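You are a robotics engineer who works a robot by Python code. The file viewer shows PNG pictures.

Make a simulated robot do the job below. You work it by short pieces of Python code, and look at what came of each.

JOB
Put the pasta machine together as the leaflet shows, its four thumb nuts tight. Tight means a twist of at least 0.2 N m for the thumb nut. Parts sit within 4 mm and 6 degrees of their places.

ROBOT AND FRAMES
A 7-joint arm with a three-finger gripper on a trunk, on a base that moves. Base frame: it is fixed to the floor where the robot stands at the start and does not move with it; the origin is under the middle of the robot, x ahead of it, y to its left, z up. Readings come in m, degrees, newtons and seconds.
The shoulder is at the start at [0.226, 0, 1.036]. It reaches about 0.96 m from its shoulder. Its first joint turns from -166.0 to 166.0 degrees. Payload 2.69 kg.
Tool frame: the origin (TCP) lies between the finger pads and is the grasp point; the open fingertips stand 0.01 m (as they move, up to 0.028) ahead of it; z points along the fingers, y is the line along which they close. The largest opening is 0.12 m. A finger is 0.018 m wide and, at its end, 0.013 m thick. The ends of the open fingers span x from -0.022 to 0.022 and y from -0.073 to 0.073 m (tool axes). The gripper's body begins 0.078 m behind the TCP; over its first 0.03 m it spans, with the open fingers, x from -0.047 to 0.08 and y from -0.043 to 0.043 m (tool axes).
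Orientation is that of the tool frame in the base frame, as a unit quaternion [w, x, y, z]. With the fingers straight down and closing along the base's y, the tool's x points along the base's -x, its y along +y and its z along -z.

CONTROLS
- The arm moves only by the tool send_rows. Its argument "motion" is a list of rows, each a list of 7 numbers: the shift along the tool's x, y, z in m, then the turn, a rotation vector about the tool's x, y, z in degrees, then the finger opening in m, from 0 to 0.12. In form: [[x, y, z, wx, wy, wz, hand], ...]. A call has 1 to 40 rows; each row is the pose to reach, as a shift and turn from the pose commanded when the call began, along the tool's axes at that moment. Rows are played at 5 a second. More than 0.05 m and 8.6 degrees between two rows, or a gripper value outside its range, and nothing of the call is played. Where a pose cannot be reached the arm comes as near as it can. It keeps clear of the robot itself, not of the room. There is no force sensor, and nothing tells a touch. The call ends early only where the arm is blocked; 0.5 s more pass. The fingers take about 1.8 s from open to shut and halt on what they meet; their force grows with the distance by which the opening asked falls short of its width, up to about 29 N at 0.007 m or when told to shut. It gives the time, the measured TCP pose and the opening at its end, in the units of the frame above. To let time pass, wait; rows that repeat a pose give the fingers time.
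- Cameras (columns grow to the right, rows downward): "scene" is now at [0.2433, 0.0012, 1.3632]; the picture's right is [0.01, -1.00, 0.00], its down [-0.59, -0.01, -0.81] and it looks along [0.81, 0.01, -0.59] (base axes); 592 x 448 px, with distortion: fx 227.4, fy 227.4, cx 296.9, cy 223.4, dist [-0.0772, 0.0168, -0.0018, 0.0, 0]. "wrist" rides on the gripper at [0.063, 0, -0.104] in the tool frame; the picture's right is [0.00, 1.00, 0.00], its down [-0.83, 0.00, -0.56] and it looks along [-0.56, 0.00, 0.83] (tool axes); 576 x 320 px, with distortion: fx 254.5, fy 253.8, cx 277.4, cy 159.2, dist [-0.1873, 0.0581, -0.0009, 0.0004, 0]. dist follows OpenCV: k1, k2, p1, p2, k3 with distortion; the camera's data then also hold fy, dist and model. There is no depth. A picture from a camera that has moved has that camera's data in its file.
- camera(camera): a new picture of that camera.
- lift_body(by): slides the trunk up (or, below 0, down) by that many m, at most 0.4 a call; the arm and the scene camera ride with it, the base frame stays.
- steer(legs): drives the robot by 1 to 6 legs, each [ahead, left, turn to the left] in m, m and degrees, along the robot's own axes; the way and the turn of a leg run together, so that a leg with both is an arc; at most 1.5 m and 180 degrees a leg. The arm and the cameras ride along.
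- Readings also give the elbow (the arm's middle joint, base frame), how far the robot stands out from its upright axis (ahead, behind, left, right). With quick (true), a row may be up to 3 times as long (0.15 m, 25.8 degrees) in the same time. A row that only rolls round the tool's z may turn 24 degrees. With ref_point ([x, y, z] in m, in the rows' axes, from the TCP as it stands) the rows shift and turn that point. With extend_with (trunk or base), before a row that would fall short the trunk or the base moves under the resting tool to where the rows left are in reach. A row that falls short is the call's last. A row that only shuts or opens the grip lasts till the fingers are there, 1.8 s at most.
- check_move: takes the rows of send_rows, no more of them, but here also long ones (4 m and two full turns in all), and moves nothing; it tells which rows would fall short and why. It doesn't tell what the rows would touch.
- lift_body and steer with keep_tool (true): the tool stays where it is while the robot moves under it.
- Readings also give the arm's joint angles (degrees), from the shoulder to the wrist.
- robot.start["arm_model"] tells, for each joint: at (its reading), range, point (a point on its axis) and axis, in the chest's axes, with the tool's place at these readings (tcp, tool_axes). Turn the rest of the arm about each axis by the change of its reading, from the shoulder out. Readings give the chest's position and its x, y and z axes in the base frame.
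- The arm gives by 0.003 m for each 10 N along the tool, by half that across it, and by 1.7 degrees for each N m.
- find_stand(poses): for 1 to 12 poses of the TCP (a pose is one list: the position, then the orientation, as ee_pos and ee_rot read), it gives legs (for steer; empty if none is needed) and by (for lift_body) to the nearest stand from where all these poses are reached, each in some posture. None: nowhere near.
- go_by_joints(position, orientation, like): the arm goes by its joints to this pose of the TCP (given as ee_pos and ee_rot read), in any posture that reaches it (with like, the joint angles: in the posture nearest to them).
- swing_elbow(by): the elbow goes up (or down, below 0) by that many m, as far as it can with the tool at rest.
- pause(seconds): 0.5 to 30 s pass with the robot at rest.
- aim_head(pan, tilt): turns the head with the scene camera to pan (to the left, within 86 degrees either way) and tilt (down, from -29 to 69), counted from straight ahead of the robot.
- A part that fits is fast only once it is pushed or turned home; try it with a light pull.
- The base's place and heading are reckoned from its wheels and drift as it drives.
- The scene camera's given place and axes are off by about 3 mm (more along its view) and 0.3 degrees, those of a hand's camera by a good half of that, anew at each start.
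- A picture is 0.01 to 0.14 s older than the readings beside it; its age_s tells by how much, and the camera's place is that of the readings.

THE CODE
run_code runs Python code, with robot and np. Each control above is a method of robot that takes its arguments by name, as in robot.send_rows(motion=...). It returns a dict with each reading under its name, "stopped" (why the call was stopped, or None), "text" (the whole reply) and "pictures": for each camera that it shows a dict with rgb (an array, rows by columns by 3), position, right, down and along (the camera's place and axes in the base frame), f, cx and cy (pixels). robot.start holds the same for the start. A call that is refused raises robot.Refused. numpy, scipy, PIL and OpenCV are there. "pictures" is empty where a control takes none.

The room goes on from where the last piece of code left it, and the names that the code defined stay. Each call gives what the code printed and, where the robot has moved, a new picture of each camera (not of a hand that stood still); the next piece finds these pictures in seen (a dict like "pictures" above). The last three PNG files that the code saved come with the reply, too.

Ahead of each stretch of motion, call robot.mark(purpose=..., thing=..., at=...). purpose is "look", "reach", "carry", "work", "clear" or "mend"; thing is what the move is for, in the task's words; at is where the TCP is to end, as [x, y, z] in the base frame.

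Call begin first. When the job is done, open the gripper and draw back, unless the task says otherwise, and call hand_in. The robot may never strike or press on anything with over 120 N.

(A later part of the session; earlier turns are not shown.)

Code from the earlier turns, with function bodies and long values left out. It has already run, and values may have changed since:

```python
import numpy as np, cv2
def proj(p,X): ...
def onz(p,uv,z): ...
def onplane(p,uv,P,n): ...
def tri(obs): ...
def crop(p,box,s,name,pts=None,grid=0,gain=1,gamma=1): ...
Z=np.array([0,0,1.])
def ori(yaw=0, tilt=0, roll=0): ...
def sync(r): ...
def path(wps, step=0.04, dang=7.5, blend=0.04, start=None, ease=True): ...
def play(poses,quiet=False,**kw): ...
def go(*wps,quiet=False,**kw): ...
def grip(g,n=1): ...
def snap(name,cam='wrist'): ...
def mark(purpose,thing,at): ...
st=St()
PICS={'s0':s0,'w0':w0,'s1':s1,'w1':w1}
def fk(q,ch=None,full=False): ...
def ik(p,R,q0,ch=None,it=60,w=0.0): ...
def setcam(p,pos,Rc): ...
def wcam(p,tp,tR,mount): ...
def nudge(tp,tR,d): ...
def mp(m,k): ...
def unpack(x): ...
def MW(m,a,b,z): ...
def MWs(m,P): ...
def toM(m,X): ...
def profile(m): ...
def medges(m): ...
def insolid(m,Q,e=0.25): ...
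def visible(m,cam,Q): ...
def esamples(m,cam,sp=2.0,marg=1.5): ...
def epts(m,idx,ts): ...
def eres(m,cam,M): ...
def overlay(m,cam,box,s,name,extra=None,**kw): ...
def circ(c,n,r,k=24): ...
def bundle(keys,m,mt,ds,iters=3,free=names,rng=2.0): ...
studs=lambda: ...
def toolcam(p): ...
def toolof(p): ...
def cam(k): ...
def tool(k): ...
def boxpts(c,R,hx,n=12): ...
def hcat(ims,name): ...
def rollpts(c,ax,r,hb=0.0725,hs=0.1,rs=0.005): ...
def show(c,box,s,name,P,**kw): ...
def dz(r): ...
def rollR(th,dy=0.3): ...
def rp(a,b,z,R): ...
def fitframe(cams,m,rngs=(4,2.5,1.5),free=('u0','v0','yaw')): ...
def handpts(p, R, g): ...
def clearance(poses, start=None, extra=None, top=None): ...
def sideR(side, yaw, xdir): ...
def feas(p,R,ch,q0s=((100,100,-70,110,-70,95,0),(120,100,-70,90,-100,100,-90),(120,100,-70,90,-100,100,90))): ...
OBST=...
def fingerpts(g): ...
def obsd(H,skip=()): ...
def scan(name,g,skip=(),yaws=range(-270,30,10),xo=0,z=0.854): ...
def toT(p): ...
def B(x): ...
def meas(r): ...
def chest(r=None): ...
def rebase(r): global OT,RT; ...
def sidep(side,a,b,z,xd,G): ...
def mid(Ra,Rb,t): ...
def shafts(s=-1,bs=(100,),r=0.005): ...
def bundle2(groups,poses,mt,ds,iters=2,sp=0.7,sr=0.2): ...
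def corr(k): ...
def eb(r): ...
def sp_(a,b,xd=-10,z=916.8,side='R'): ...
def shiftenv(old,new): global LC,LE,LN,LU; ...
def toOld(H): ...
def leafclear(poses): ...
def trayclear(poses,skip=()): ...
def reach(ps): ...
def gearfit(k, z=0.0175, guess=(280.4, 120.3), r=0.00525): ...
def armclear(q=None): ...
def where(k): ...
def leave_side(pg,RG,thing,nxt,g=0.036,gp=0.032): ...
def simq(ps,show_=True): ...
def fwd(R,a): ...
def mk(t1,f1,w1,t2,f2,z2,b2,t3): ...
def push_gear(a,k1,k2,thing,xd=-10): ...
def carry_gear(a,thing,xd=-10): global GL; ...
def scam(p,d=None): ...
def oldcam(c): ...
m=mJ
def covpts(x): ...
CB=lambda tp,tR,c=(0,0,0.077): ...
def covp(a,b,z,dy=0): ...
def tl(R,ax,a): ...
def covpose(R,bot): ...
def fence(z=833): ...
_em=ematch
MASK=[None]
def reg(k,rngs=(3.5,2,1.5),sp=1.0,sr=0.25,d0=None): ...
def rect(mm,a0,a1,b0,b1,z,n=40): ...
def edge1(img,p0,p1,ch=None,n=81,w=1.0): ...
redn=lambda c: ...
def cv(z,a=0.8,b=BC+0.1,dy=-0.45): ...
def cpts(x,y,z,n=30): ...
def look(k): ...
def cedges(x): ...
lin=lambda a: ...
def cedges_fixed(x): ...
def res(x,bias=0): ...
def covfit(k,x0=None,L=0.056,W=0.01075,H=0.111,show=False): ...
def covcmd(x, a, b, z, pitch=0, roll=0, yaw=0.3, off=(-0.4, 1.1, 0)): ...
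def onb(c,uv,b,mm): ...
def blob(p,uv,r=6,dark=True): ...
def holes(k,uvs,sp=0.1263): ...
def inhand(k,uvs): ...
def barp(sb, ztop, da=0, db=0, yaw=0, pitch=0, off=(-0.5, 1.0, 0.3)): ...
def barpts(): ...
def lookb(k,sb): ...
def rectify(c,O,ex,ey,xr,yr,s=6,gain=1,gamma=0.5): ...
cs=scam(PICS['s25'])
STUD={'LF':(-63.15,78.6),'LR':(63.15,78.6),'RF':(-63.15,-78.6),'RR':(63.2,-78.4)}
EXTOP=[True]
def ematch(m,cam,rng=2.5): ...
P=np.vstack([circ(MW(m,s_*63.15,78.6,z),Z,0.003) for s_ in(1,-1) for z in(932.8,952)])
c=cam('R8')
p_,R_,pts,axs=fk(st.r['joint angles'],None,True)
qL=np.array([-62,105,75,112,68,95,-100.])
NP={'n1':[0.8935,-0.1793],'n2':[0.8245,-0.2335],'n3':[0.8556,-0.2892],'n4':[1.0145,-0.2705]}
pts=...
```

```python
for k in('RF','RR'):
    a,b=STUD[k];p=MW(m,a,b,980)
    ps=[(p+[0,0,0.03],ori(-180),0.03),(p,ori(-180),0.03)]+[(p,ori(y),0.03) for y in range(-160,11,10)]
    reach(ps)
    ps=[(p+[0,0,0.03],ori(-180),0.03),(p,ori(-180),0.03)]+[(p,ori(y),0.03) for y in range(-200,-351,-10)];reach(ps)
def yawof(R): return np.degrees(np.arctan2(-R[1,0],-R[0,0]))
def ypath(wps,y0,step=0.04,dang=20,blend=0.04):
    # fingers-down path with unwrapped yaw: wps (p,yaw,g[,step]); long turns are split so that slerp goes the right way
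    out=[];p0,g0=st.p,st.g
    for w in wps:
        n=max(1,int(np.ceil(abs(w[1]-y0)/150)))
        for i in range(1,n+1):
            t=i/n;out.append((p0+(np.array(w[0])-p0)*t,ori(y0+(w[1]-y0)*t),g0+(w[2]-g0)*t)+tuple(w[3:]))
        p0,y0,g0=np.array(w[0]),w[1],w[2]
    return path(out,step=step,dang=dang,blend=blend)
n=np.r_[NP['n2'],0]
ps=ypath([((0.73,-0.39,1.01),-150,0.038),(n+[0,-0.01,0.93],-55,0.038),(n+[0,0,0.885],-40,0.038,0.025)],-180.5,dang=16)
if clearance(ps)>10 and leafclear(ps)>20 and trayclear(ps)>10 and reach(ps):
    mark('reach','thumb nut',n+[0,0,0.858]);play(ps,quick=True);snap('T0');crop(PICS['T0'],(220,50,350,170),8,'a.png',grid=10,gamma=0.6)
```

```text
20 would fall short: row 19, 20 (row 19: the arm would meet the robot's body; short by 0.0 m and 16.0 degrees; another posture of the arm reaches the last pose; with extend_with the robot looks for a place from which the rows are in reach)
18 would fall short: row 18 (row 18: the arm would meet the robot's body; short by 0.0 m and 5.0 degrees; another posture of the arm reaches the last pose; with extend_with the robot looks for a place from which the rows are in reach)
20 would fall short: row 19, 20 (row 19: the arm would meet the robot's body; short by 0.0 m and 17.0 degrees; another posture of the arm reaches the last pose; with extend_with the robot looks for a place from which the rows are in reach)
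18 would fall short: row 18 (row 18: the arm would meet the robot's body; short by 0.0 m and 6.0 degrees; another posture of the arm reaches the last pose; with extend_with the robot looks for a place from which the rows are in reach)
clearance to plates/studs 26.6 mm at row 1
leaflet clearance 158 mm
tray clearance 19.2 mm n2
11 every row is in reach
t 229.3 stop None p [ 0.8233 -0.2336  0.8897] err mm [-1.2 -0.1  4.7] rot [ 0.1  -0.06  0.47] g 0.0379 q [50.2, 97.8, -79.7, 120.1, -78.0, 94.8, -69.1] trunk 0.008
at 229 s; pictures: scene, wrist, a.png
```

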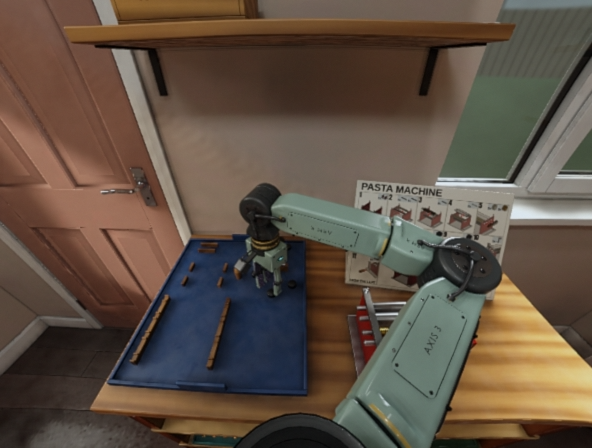

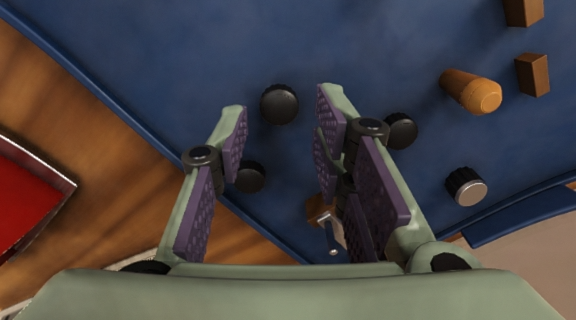

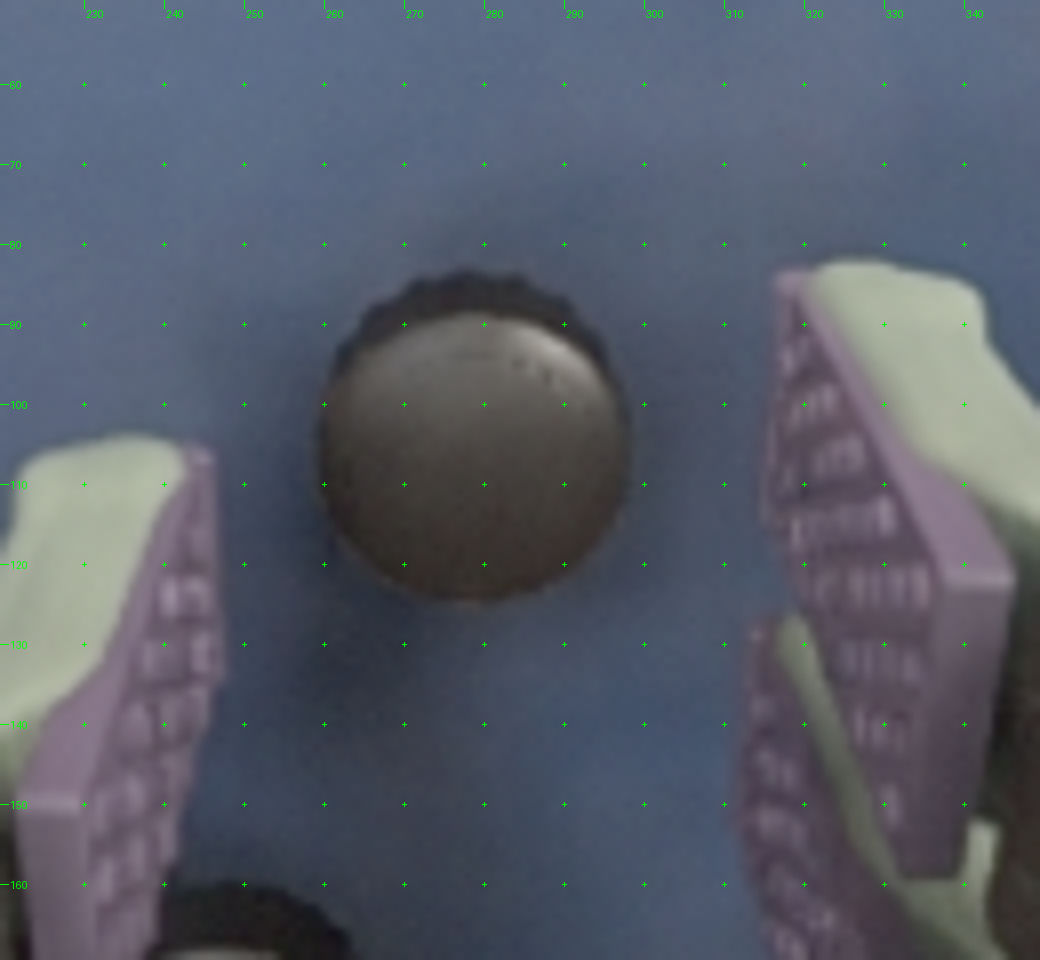

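```python
c=cam('T0')
X,e=tri([(c,(278.8,106.8)),(cam('K0'),(282.2,43.9))]);print(X,e)
for z in(0.833,0.835,0.837):
    A,Bq,L,Rr=[onz(c,uv,z) for uv in[(278.8,88.6),(278.8,124.8),(259.2,105),(298.3,105)]]
    cen=(A+Bq)/2;r_=np.linalg.norm(L-Rr)/2;ex=tool('T0')[1][:,0]
    print(z,cen,np.linalg.norm(A-Bq)/2,r_,'bottom z',onplane(c,(278.8,83.3),cen+ex*r_,ex)[2])
crop(PICS['L1'],(115,30,210,130),7,'a.png',gamma=0.7)
```

```text
[ 0.8248 -0.234   0.835 ] [0.4107 0.2348]
0.833 [ 0.8258 -0.2345  0.833 ] 0.012822335354967912 0.01281418336356699 bottom z 0.8215655936617032
0.835 [ 0.8252 -0.234   0.835 ] 0.012659080544328578 0.01265103234461425 bottom z 0.8237111772695134
0.837 [ 0.8245 -0.2335  0.837 ] 0.012495825733689297 0.012487881325661499 bottom z 0.825856760877324
at 229 s; pictures: a.png
```

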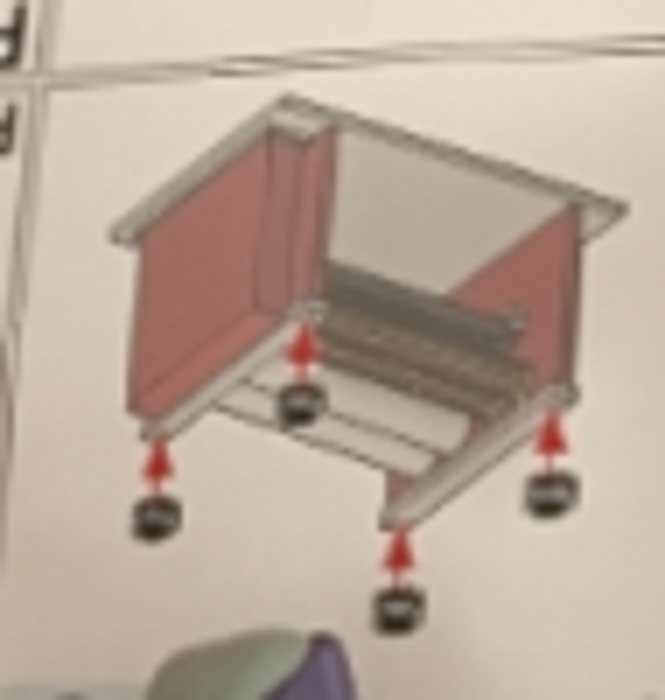

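```python
Rn=st.R.copy();pg=np.array([0.8252,-0.234,0.857])-Rn@[0,0.0008,0]
go((pg,Rn,0.036,0.015))
r=grip(0);snap('T1');crop(PICS['T1'],(235,85,325,165),12,'a.png',grid=10,gamma=0.6)
```

```text
t 230.3 stop None p [ 0.8238 -0.2345  0.8592] err mm [-0.8  0.1  2.2] rot [ 0.1  -0.06  0.47] g 0.0358 q [50.4, 96.0, -83.0, 121.2, -81.3, 92.8, -68.8] trunk 0.008
t 231.3 stop None p [ 0.8238 -0.2345  0.8592] err mm [-0.8  0.1  2.2] rot [ 0.1  -0.06  0.47] g 0.0246 q [50.4, 96.0, -83.0, 121.2, -81.3, 92.8, -68.8] trunk 0.008
at 231 s; pictures: scene, wrist, a.png
```

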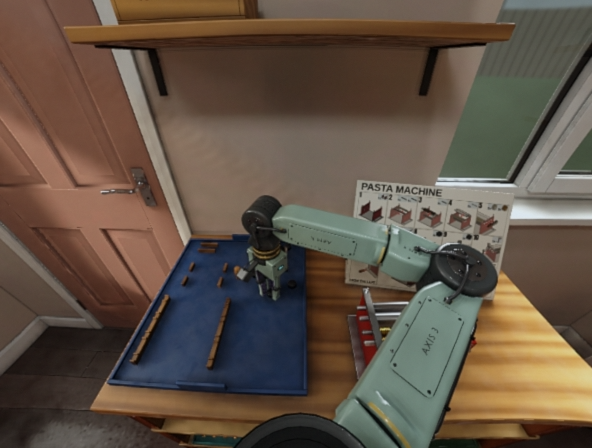

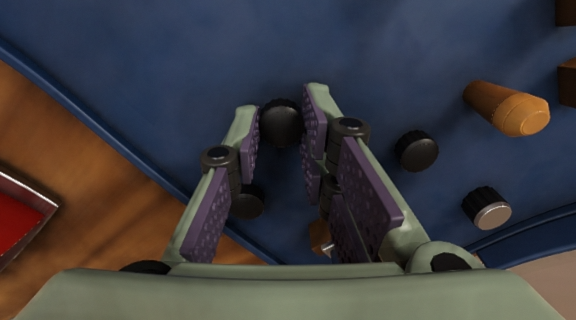

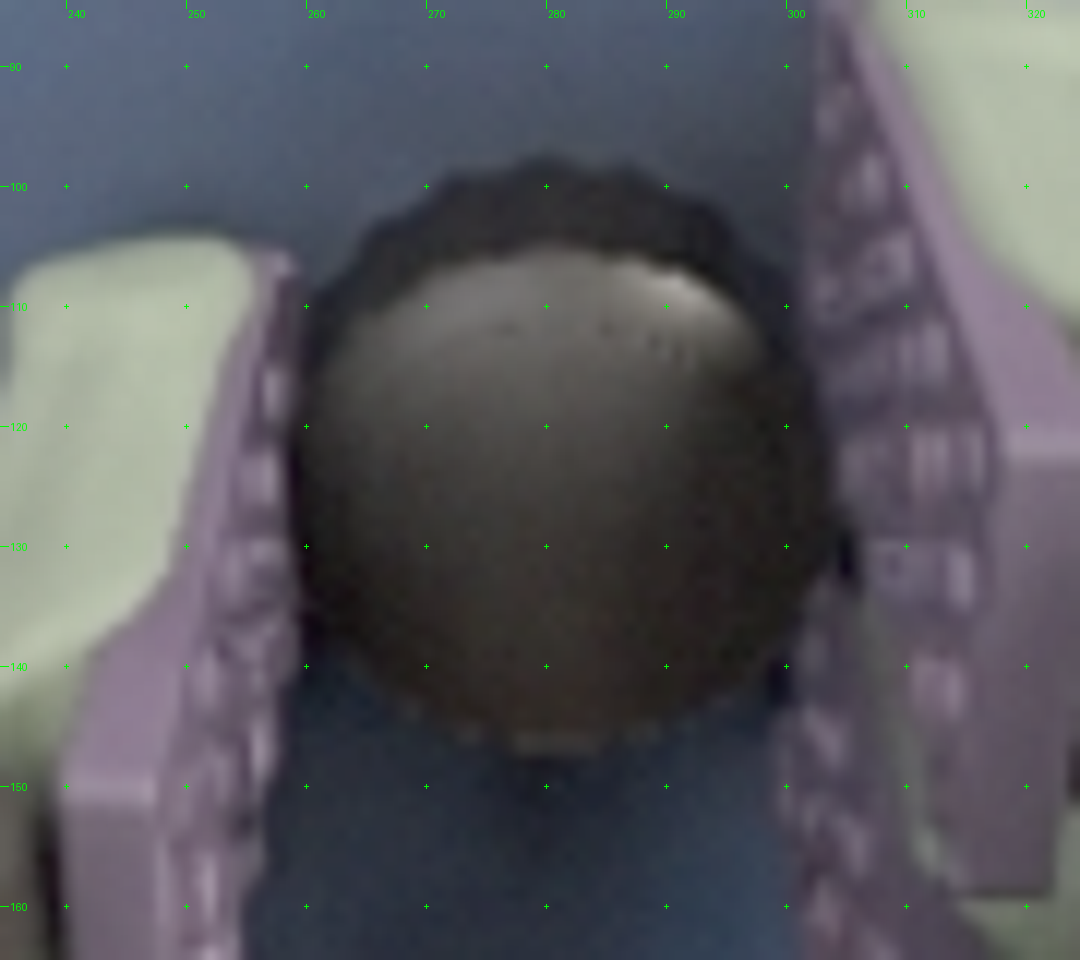

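```python
def nutin(k,top,bot,col,r=0.01265):
    c=cam(k);tp,tR=tool(k)
    P=lambda z:[tR.T@(onplane(c,(col,row),tp+tR[:,2]*z,tR[:,2])-tp) for row in(top,bot)]
    for z in(0.020,0.022,0.024): p=P(z);print(z,(np.mean(p,0)*1e3).round(2),round(np.linalg.norm(p[0]-p[1])*500,2))
    return np.mean(P(0.022),0)
NT=nutin('T1',105,147.4,280.9)
NB=np.array([NT[0],NT[1],0.0332])
def nutp(k,zb,yaw,d=(0,0)):
    a,b=STUD[k];R=ori(yaw);return MW(m,a+d[0],b+d[1],zb)-R@NB-OFFS,R
OFFS=np.array([-0.5,1.0,0.3])*1e-3
nutex=lambda:np.vstack([circ(NB,Z,0.0127),circ(NB-[0,0,0.011],Z,0.0127)])
pE,RE=nutp('RF',992,-14)
ps=ypath([(st.p+[0,0,0.05],-38,0),((0.76,-0.36,1.0),-28,0),((0.66,-0.55,1.025),-16,0),(pE,-14,0)],-40,dang=7.5)
OBST.pop('n2')
if clearance(ps,extra=nutex())>10 and leafclear(ps)>20 and trayclear(ps[1:])>5 and reach(ps+[(*nutp('RF',941,-14),0)]):
    mark('carry','thumb nut',nutp('RF',948,-14)[0]);play(ps);snap('T2');crop(PICS['T2'],None,2.4,'a.png',grid=20,gamma=0.7)
```

```text
0.02 [-0.21  1.05 20.  ] 12.97
0.022 [-1.21  1.08 22.  ] 13.18
0.024 [-2.22  1.12 24.  ] 13.38
clearance to plates/studs 32.0 mm at row 8
leaflet clearance 169 mm
tray clearance 54.0 mm n3
15 every row is in reach
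t 234.9 stop None p [ 0.6224 -0.6177  1.0272] err mm [ 1.  -0.5  2.3] rot [ 0.07 -0.15  0.32] g 0.024 q [119.2, 105.4, -61.0, 117.3, -61.8, 106.9, -159.9] trunk 0.008
at 235 s; pictures: scene, wrist, a.png
```

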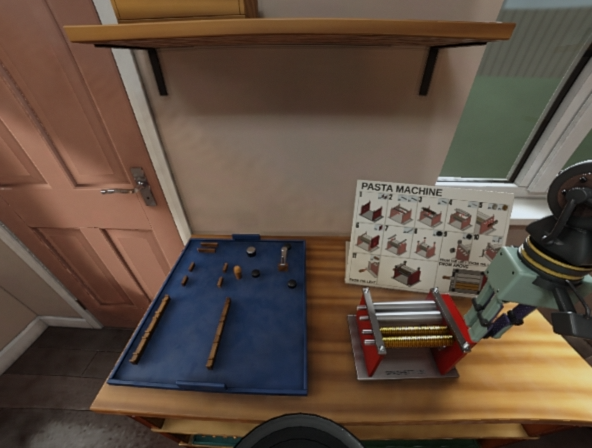

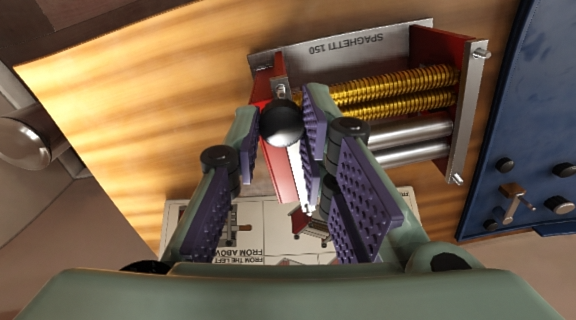

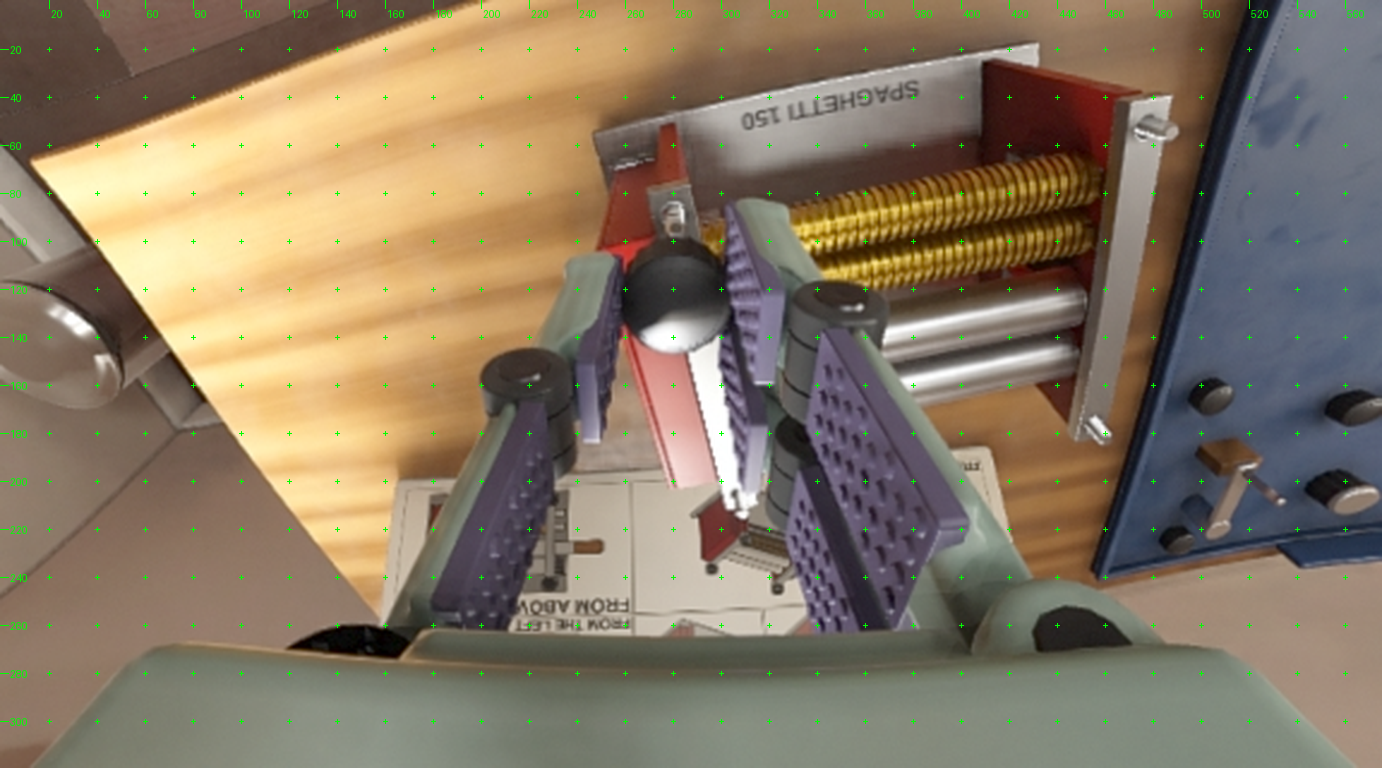

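```python
MASK[0]=lambda uv,c:((uv[:,1]>74)&(uv[:,0]<400)&(c['cam']=='wrist'))|((uv[:,0]>440)&(uv[:,1]<351)&(c['cam']=='scene'))
def rg(k):
    e=(PICS[k]['tcp']-PICS[k]['cmd'][0])*1e3;return reg(k,d0=np.r_[e*[1,0.5,1]+[-1,1,-1.4],0,0,0])
rg('T2');c=cam('T2');tp,tR=tool('T2')
SP=lambda:np.vstack([circ(MW(m,a,b,z),Z,r_) for a,b in STUD.values() for z,r_ in((940.8,0.003),(952.8,0.002))])
P=np.vstack([SP(),circ(tp+tR@NT,Z,0.0128,40),circ(tp+tR@NB,Z,0.0128,40)])
overlay(m,c,(240,40,330,155),9,'a.png',extra=P,gamma=0.6)
overlay(m,c,(390,10,500,195),6,'b.png',extra=P,gamma=0.6)
crop(c,(255,70,305,155),14,'c.png',gamma=0.55,grid=5)
print(toM(m,tp+tR@NB))
```

```text
reg T2 [ 0.34  0.28  1.04 -0.07 -0.05 -0.03] 62 mad 0.13 ee-cmd [ 1.  -0.5  2.3]
[-62.2763 -79.361  992.7378]
at 235 s; pictures: a.png, b.png, c.png
```

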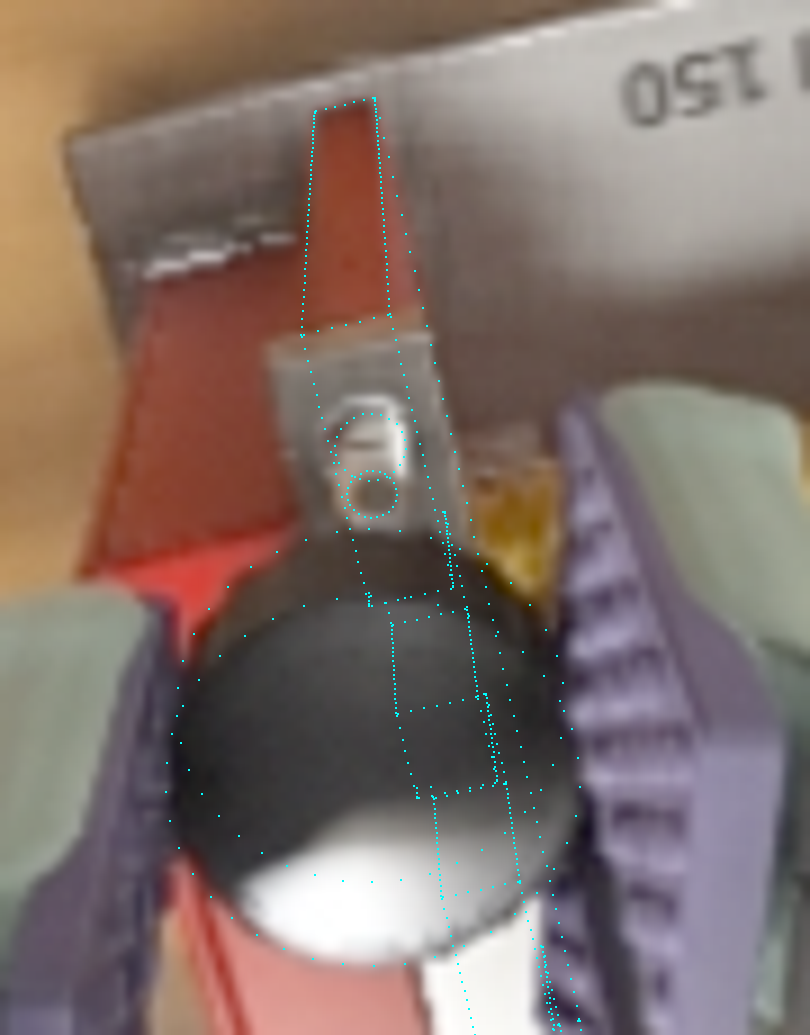

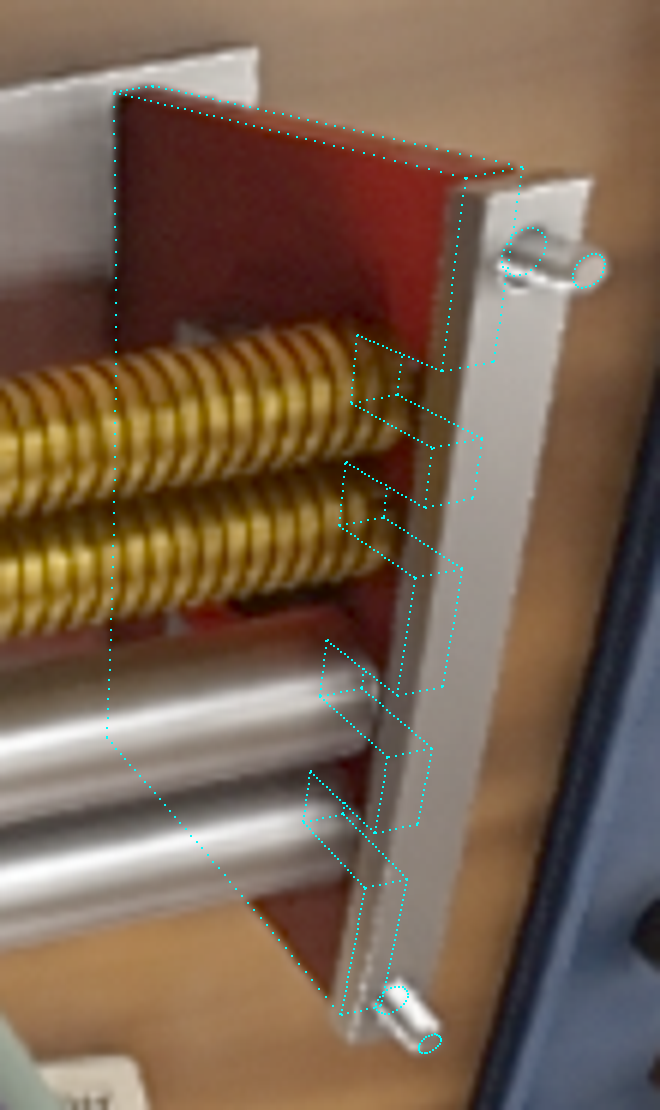

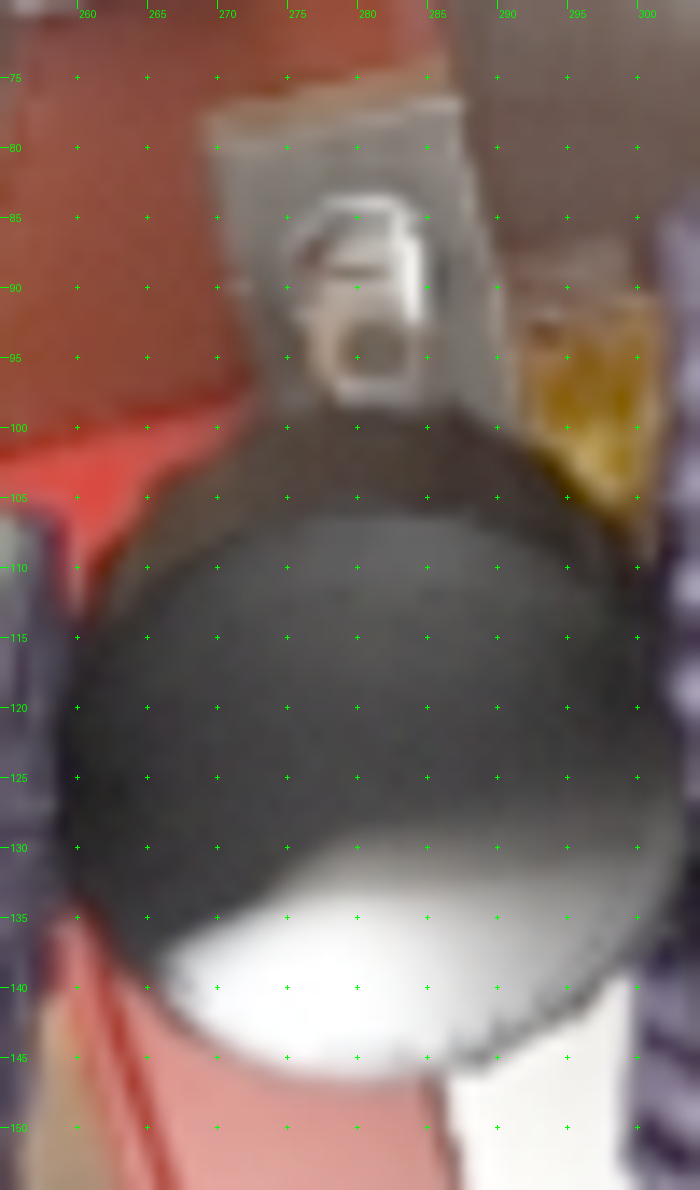

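```python
NT=np.array([-0.0006,0.00105,0.0208]);NB=np.array([-0.0006,0.00105,0.032])
tp,tR=tool('T2');OFFS=(tp+tR@NB)-(st.p+st.R@NB);print(OFFS*1e3)
r=go((*nutp('RF',957,-14),0,0.02),(*nutp('RF',949.5,-14),0,0.004),blend=0.002)
snap('T3');rg('T3');tp,tR=tool('T3');print(toM(m,tp+tR@NB))
hcat([crop(PICS[k],(255,70,305,155),10,None,gamma=0.55,grid=5) for k in('T2','T3')],'a.png')
```

```text
[0.3664 0.2337 1.0371]
t 236.2 stop None p [ 0.6236 -0.6172  0.9835] err mm [ 2.4 -0.7  3. ] rot [ 0.11 -0.4   0.32] g 0.024 q [119.6, 100.7, -64.7, 122.0, -66.9, 104.6, -158.3] trunk 0.008
reg T3 [ 1.55  0.41  1.45 -0.11 -0.14  0.04] 60 mad 0.14 ee-cmd [ 2.4 -0.7  3. ]
[-61.8831 -78.4783 949.9147]
at 236 s; pictures: scene, wrist, a.png
```

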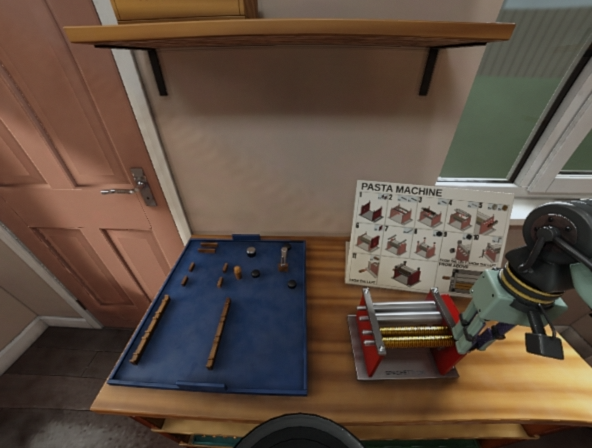

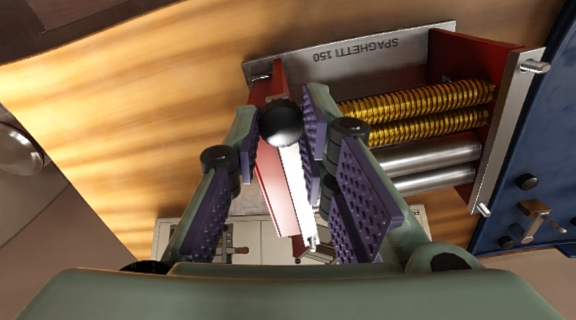

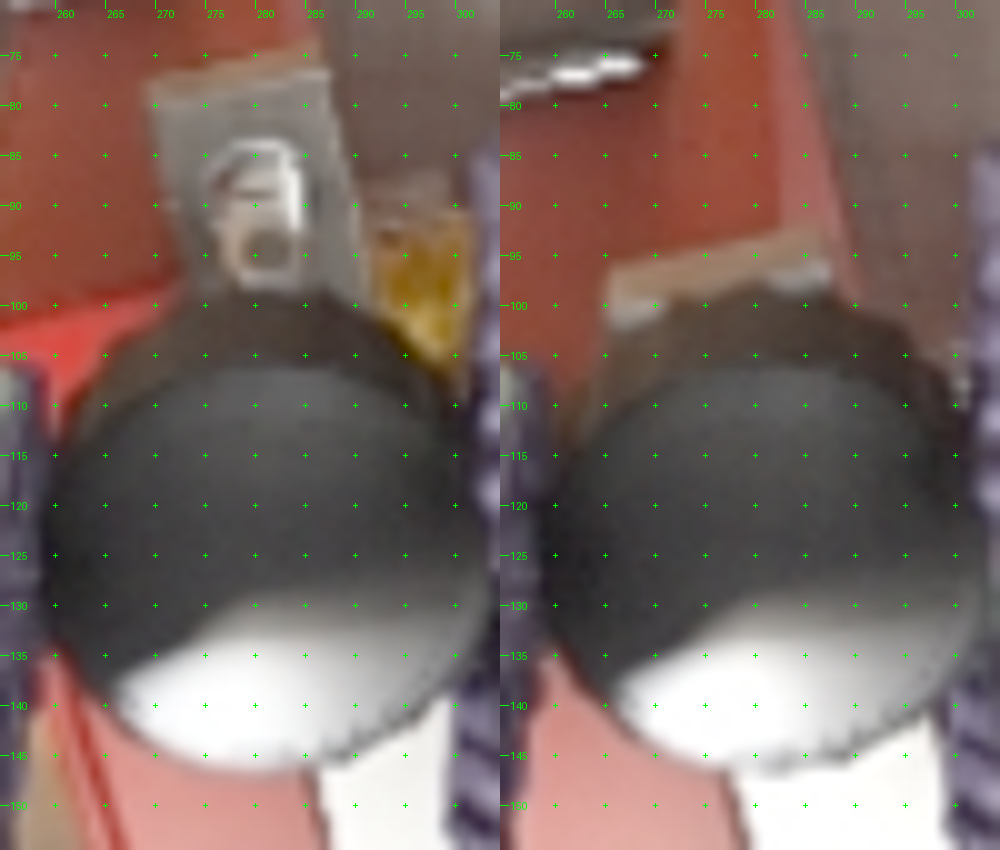

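```python
r=play([(*nutp('RF',948,-14,(-0.7,0)),0),(*nutp('RF',946,-14,(-0.9,0)),0)])
snap('T4');rg('T4');tp,tR=tool('T4');print(toM(m,tp+tR@NB))
hcat([crop(PICS[k],(255,70,305,155),10,None,gamma=0.55,grid=5) for k in('T3','T4')],'a.png')
```

```text
t 236.9 stop None p [ 0.6231 -0.6172  0.9807] err mm [ 2.9 -0.7  3.7] rot [ 0.07 -0.51  0.21] g 0.024 q [118.9, 99.0, -63.9, 122.1, -67.8, 106.1, -157.6] trunk 0.008
reg T4 [ 2.7   0.2   2.51 -0.18 -0.23  0.04] 58 mad 0.19 ee-cmd [ 2.9 -0.7  3.7]
[-61.5885 -78.719  947.4709]
at 237 s; pictures: scene, wrist, a.png
```

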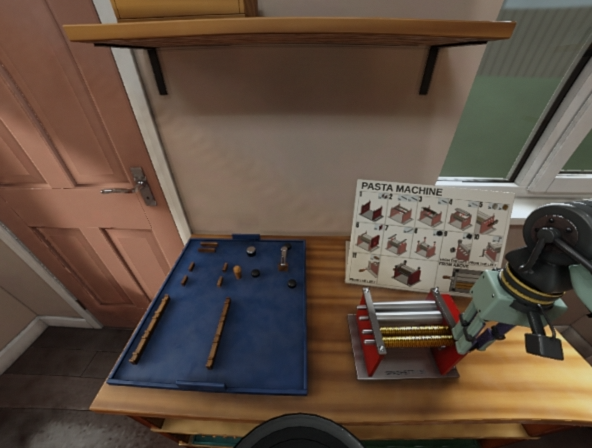

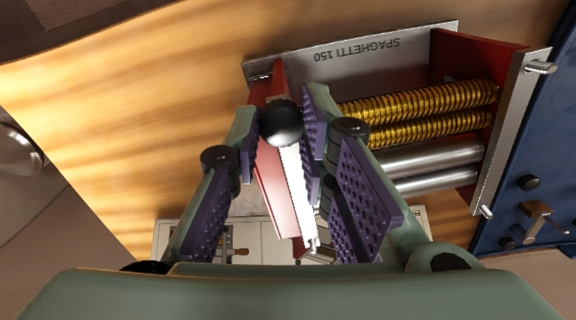

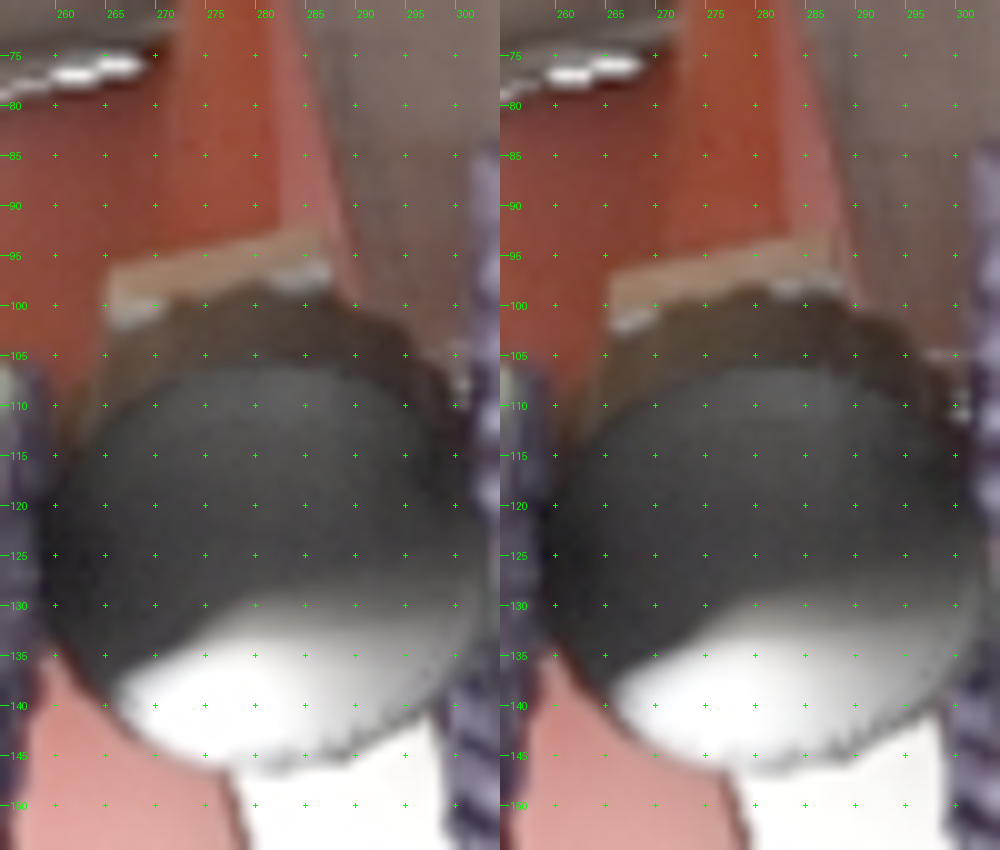

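```python
NB=np.array([0.0,0.001,0.032])
r=play([(*nutp('RF',944.8,-14,(0,0)),0),(*nutp('RF',943.5,-14,(0,0)),0)])
snap('T5');rg('T5');tp,tR=tool('T5');print(toM(m,tp+tR@NB))
hcat([crop(PICS[k],(255,70,305,155),10,None,gamma=0.55,grid=5) for k in('T4','T5')],'a.png')
```

```text
t 237.5 stop None p [ 0.6232 -0.6171  0.9807] err mm [ 1.4 -0.5  6.2] rot [-0.04 -0.47  0.21] g 0.024 q [119.5, 100.5, -64.5, 121.9, -67.0, 104.8, -158.2] trunk 0.008
reg T5 [ 1.31  0.2   4.93 -0.18 -0.2   0.04] 60 mad 0.20 ee-cmd [ 1.4 -0.5  6.2]
[-62.0922 -78.7283 947.3944]
at 237 s; pictures: scene, wrist, a.png
```

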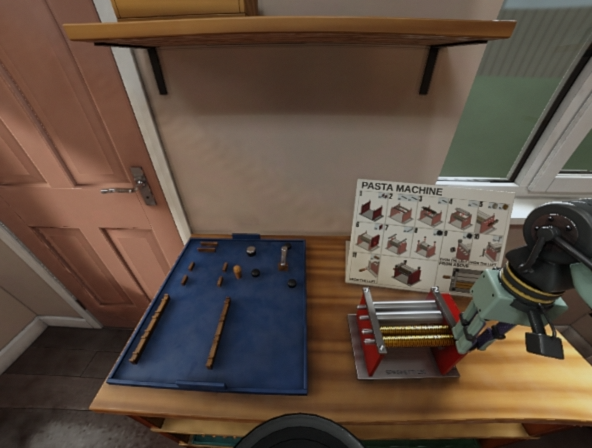

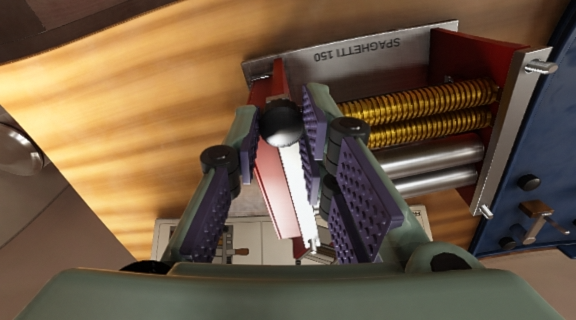

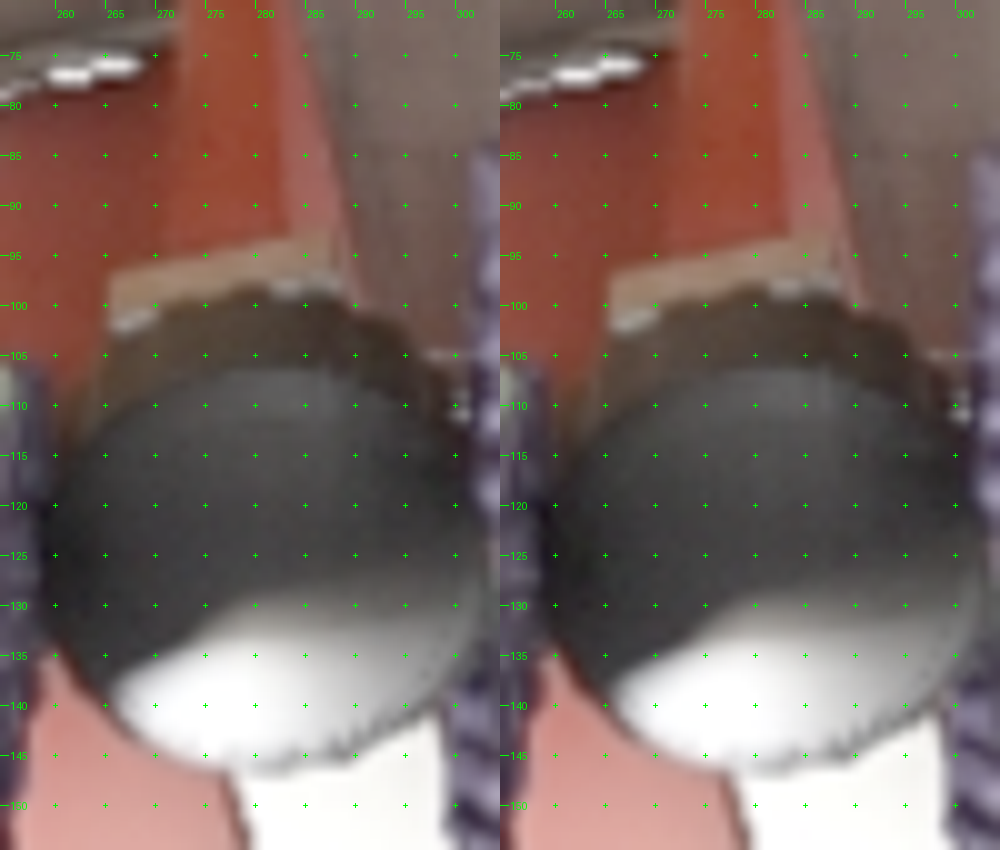

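```python
NB=np.array([0.0005,0.001,0.032])
def turn(k,y0,y1,z0,z1,g=0,st_=23.5,quiet=False):
    n=int(np.ceil(abs(y1-y0)/st_));ps=[(*nutp(k,z0+(z1-z0)*i/n,y0+(y1-y0)*i/n),g) for i in range(1,n+1)]
    try: return play(ps,quiet=quiet)
    except robot.Refused as e:
        print('refused',e);return play(ps,quick=True,quiet=quiet)
mark('work','thumb nut',nutp('RF',941,-14)[0])
r=turn('RF',-14,-338,944.5,943.5)
snap('T6');crop(PICS['T6'],None,2.4,'a.png',gamma=0.7)
hcat([crop(PICS[k],(255,70,305,155),10,None,gamma=0.55,grid=5) for k in('T5','T6')],'b.png')
```

```text
t 240.6 stop None p [ 0.624  -0.6162  0.9794] err mm [1.2 0.2 4.9] rot [-0.12 -0.23  0.61] g 0.024 q [119.3, 100.4, -64.9, 122.0, -67.2, 104.8, 165.7] trunk 0.008
at 241 s; pictures: scene, wrist, a.png, b.png
```

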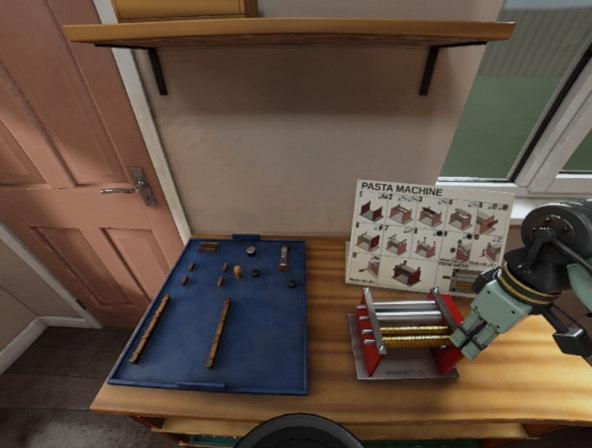

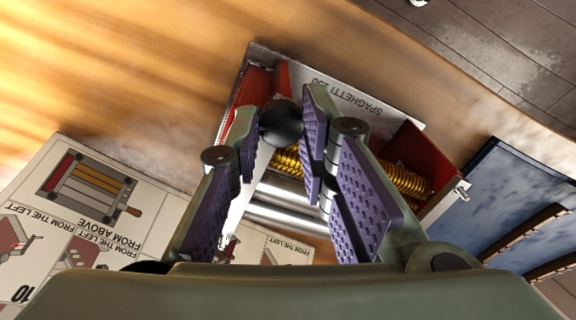

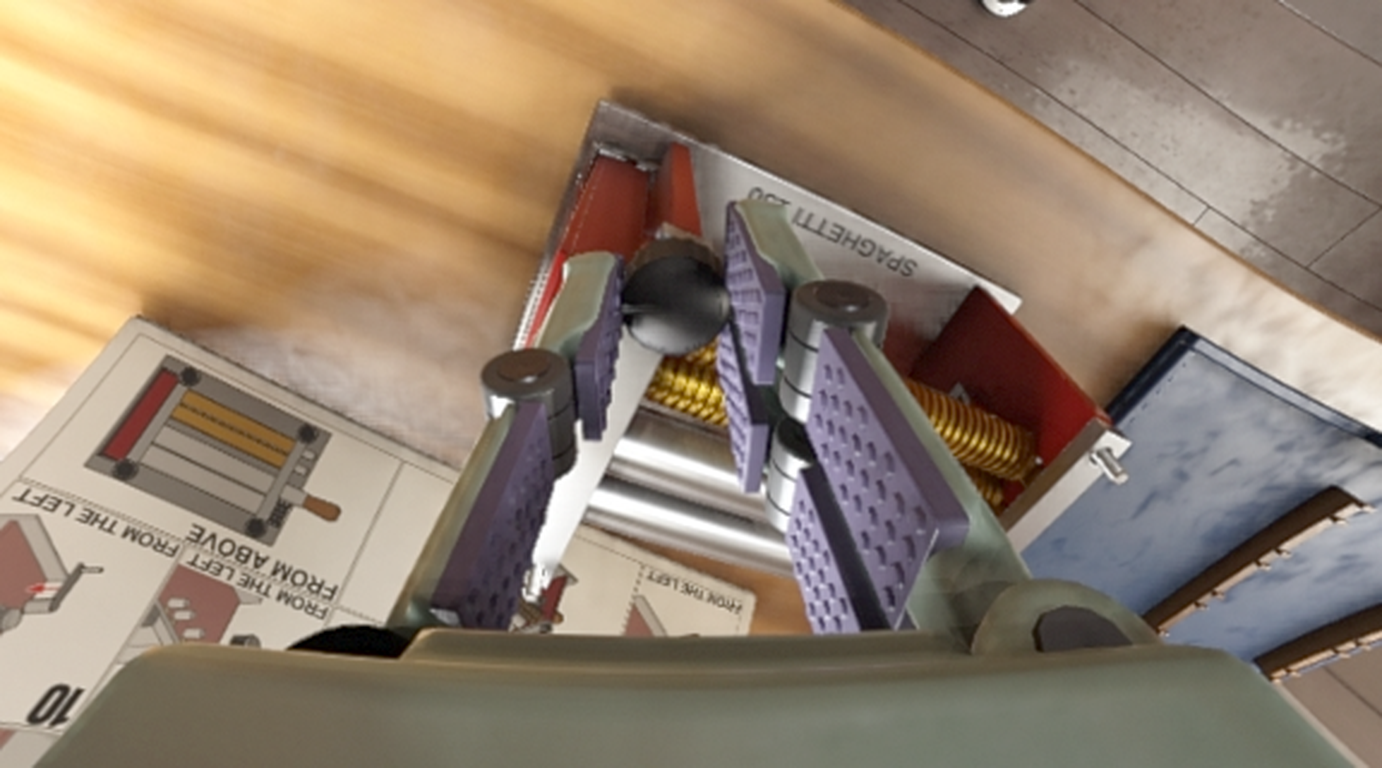

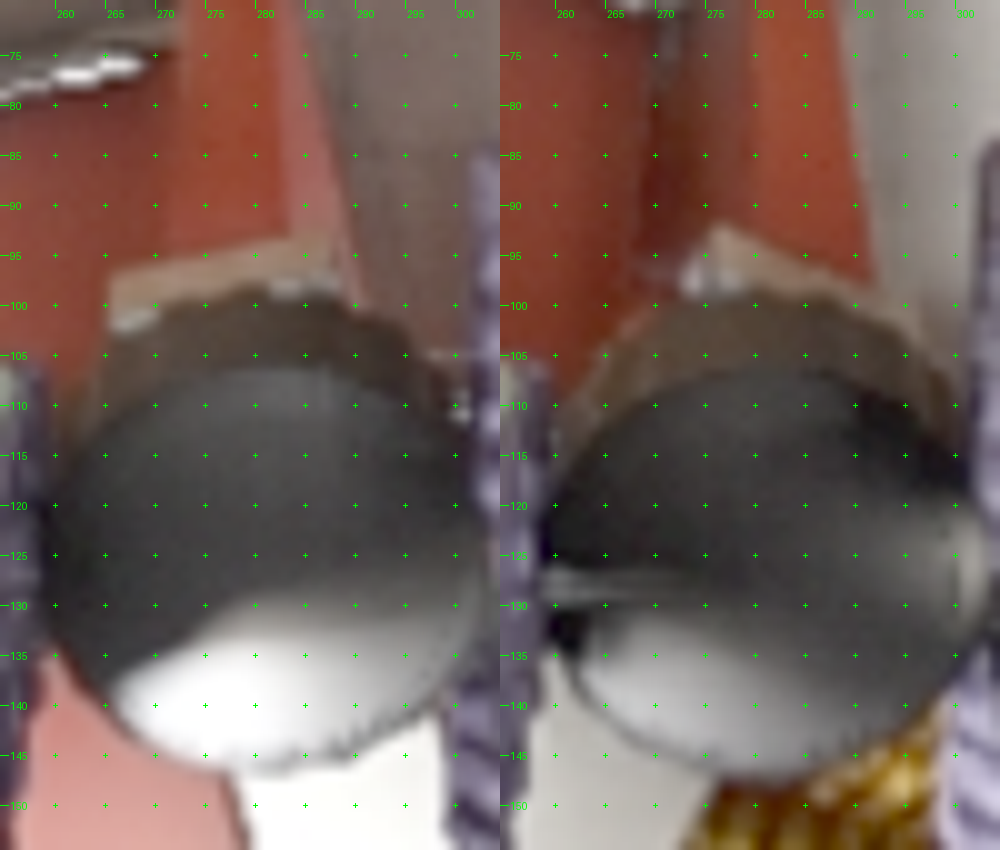

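```python
def zb_now(): return (meas(st.r)[0][2]-0.0012-NB[2])*1e3
def stroke(k,yc,y0,y1,zb,adv=1.3):
    # let go at yaw yc, wind back to y0, grip, screw on to y1; zb = nut's underside now
    z=zb+0.3;n=int(np.ceil(abs(y0-yc)/23.5))
    ps=[(*nutp(k,z,yc),0.034),(*nutp(k,z,yc),0.034)]
    ps=[(st.p,st.R,0.034)]+[(*nutp(k,z,yc+(y0-yc)*i/n),0.034) for i in range(1,n+1)]+[(*nutp(k,z,y0),0)]
    n=int(np.ceil(abs(y1-y0)/23.5));ps+=[(*nutp(k,z-(adv*abs(y1-y0)/324+0.3)*i/n,y0+(y1-y0)*i/n),0) for i in range(1,n+1)]
    return play(ps)
print(zb_now())
# unload the press first so that the open fingertips cannot sink
play([(*nutp('RF',946.2,-338),0)])
z=zb_now();print(z)
r=stroke('RF',-338,-14,-338,z);z2=zb_now();print(z2);snap('T7')
r=stroke('RF',-338,-14,-338,z-1.3);print(zb_now());snap('T8')
hcat([crop(PICS[k],(255,70,305,155),10,None,gamma=0.55,grid=5) for k in('T6','T7','T8')],'b.png')
```

```text
946.1999999999999
t 241.1 stop None p [ 0.6241 -0.6161  0.9794] err mm [1.2 0.3 2.2] rot [-0.   -0.11  0.35] g 0.024 q [119.7, 101.4, -65.4, 122.1, -66.8, 103.9, 165.6] trunk 0.008
946.1999999999999
t 248.6 stop None p [ 0.6242 -0.616   0.9791] err mm [1.4 0.4 3.2] rot [-0.11  0.    0.35] g 0.0244 q [119.4, 101.1, -65.1, 121.9, -66.9, 104.5, 165.7] trunk 0.008
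945.8999999999999
t 256.0 stop None p [ 0.6232 -0.617   0.9772] err mm [ 0.4 -0.6  2.6] rot [-0.12 -0.11  0.25] g 0.0238 q [119.7, 101.1, -65.7, 122.2, -67.0, 103.7, 165.7] trunk 0.008
943.9999999999999
at 256 s; pictures: scene, wrist, b.png
```

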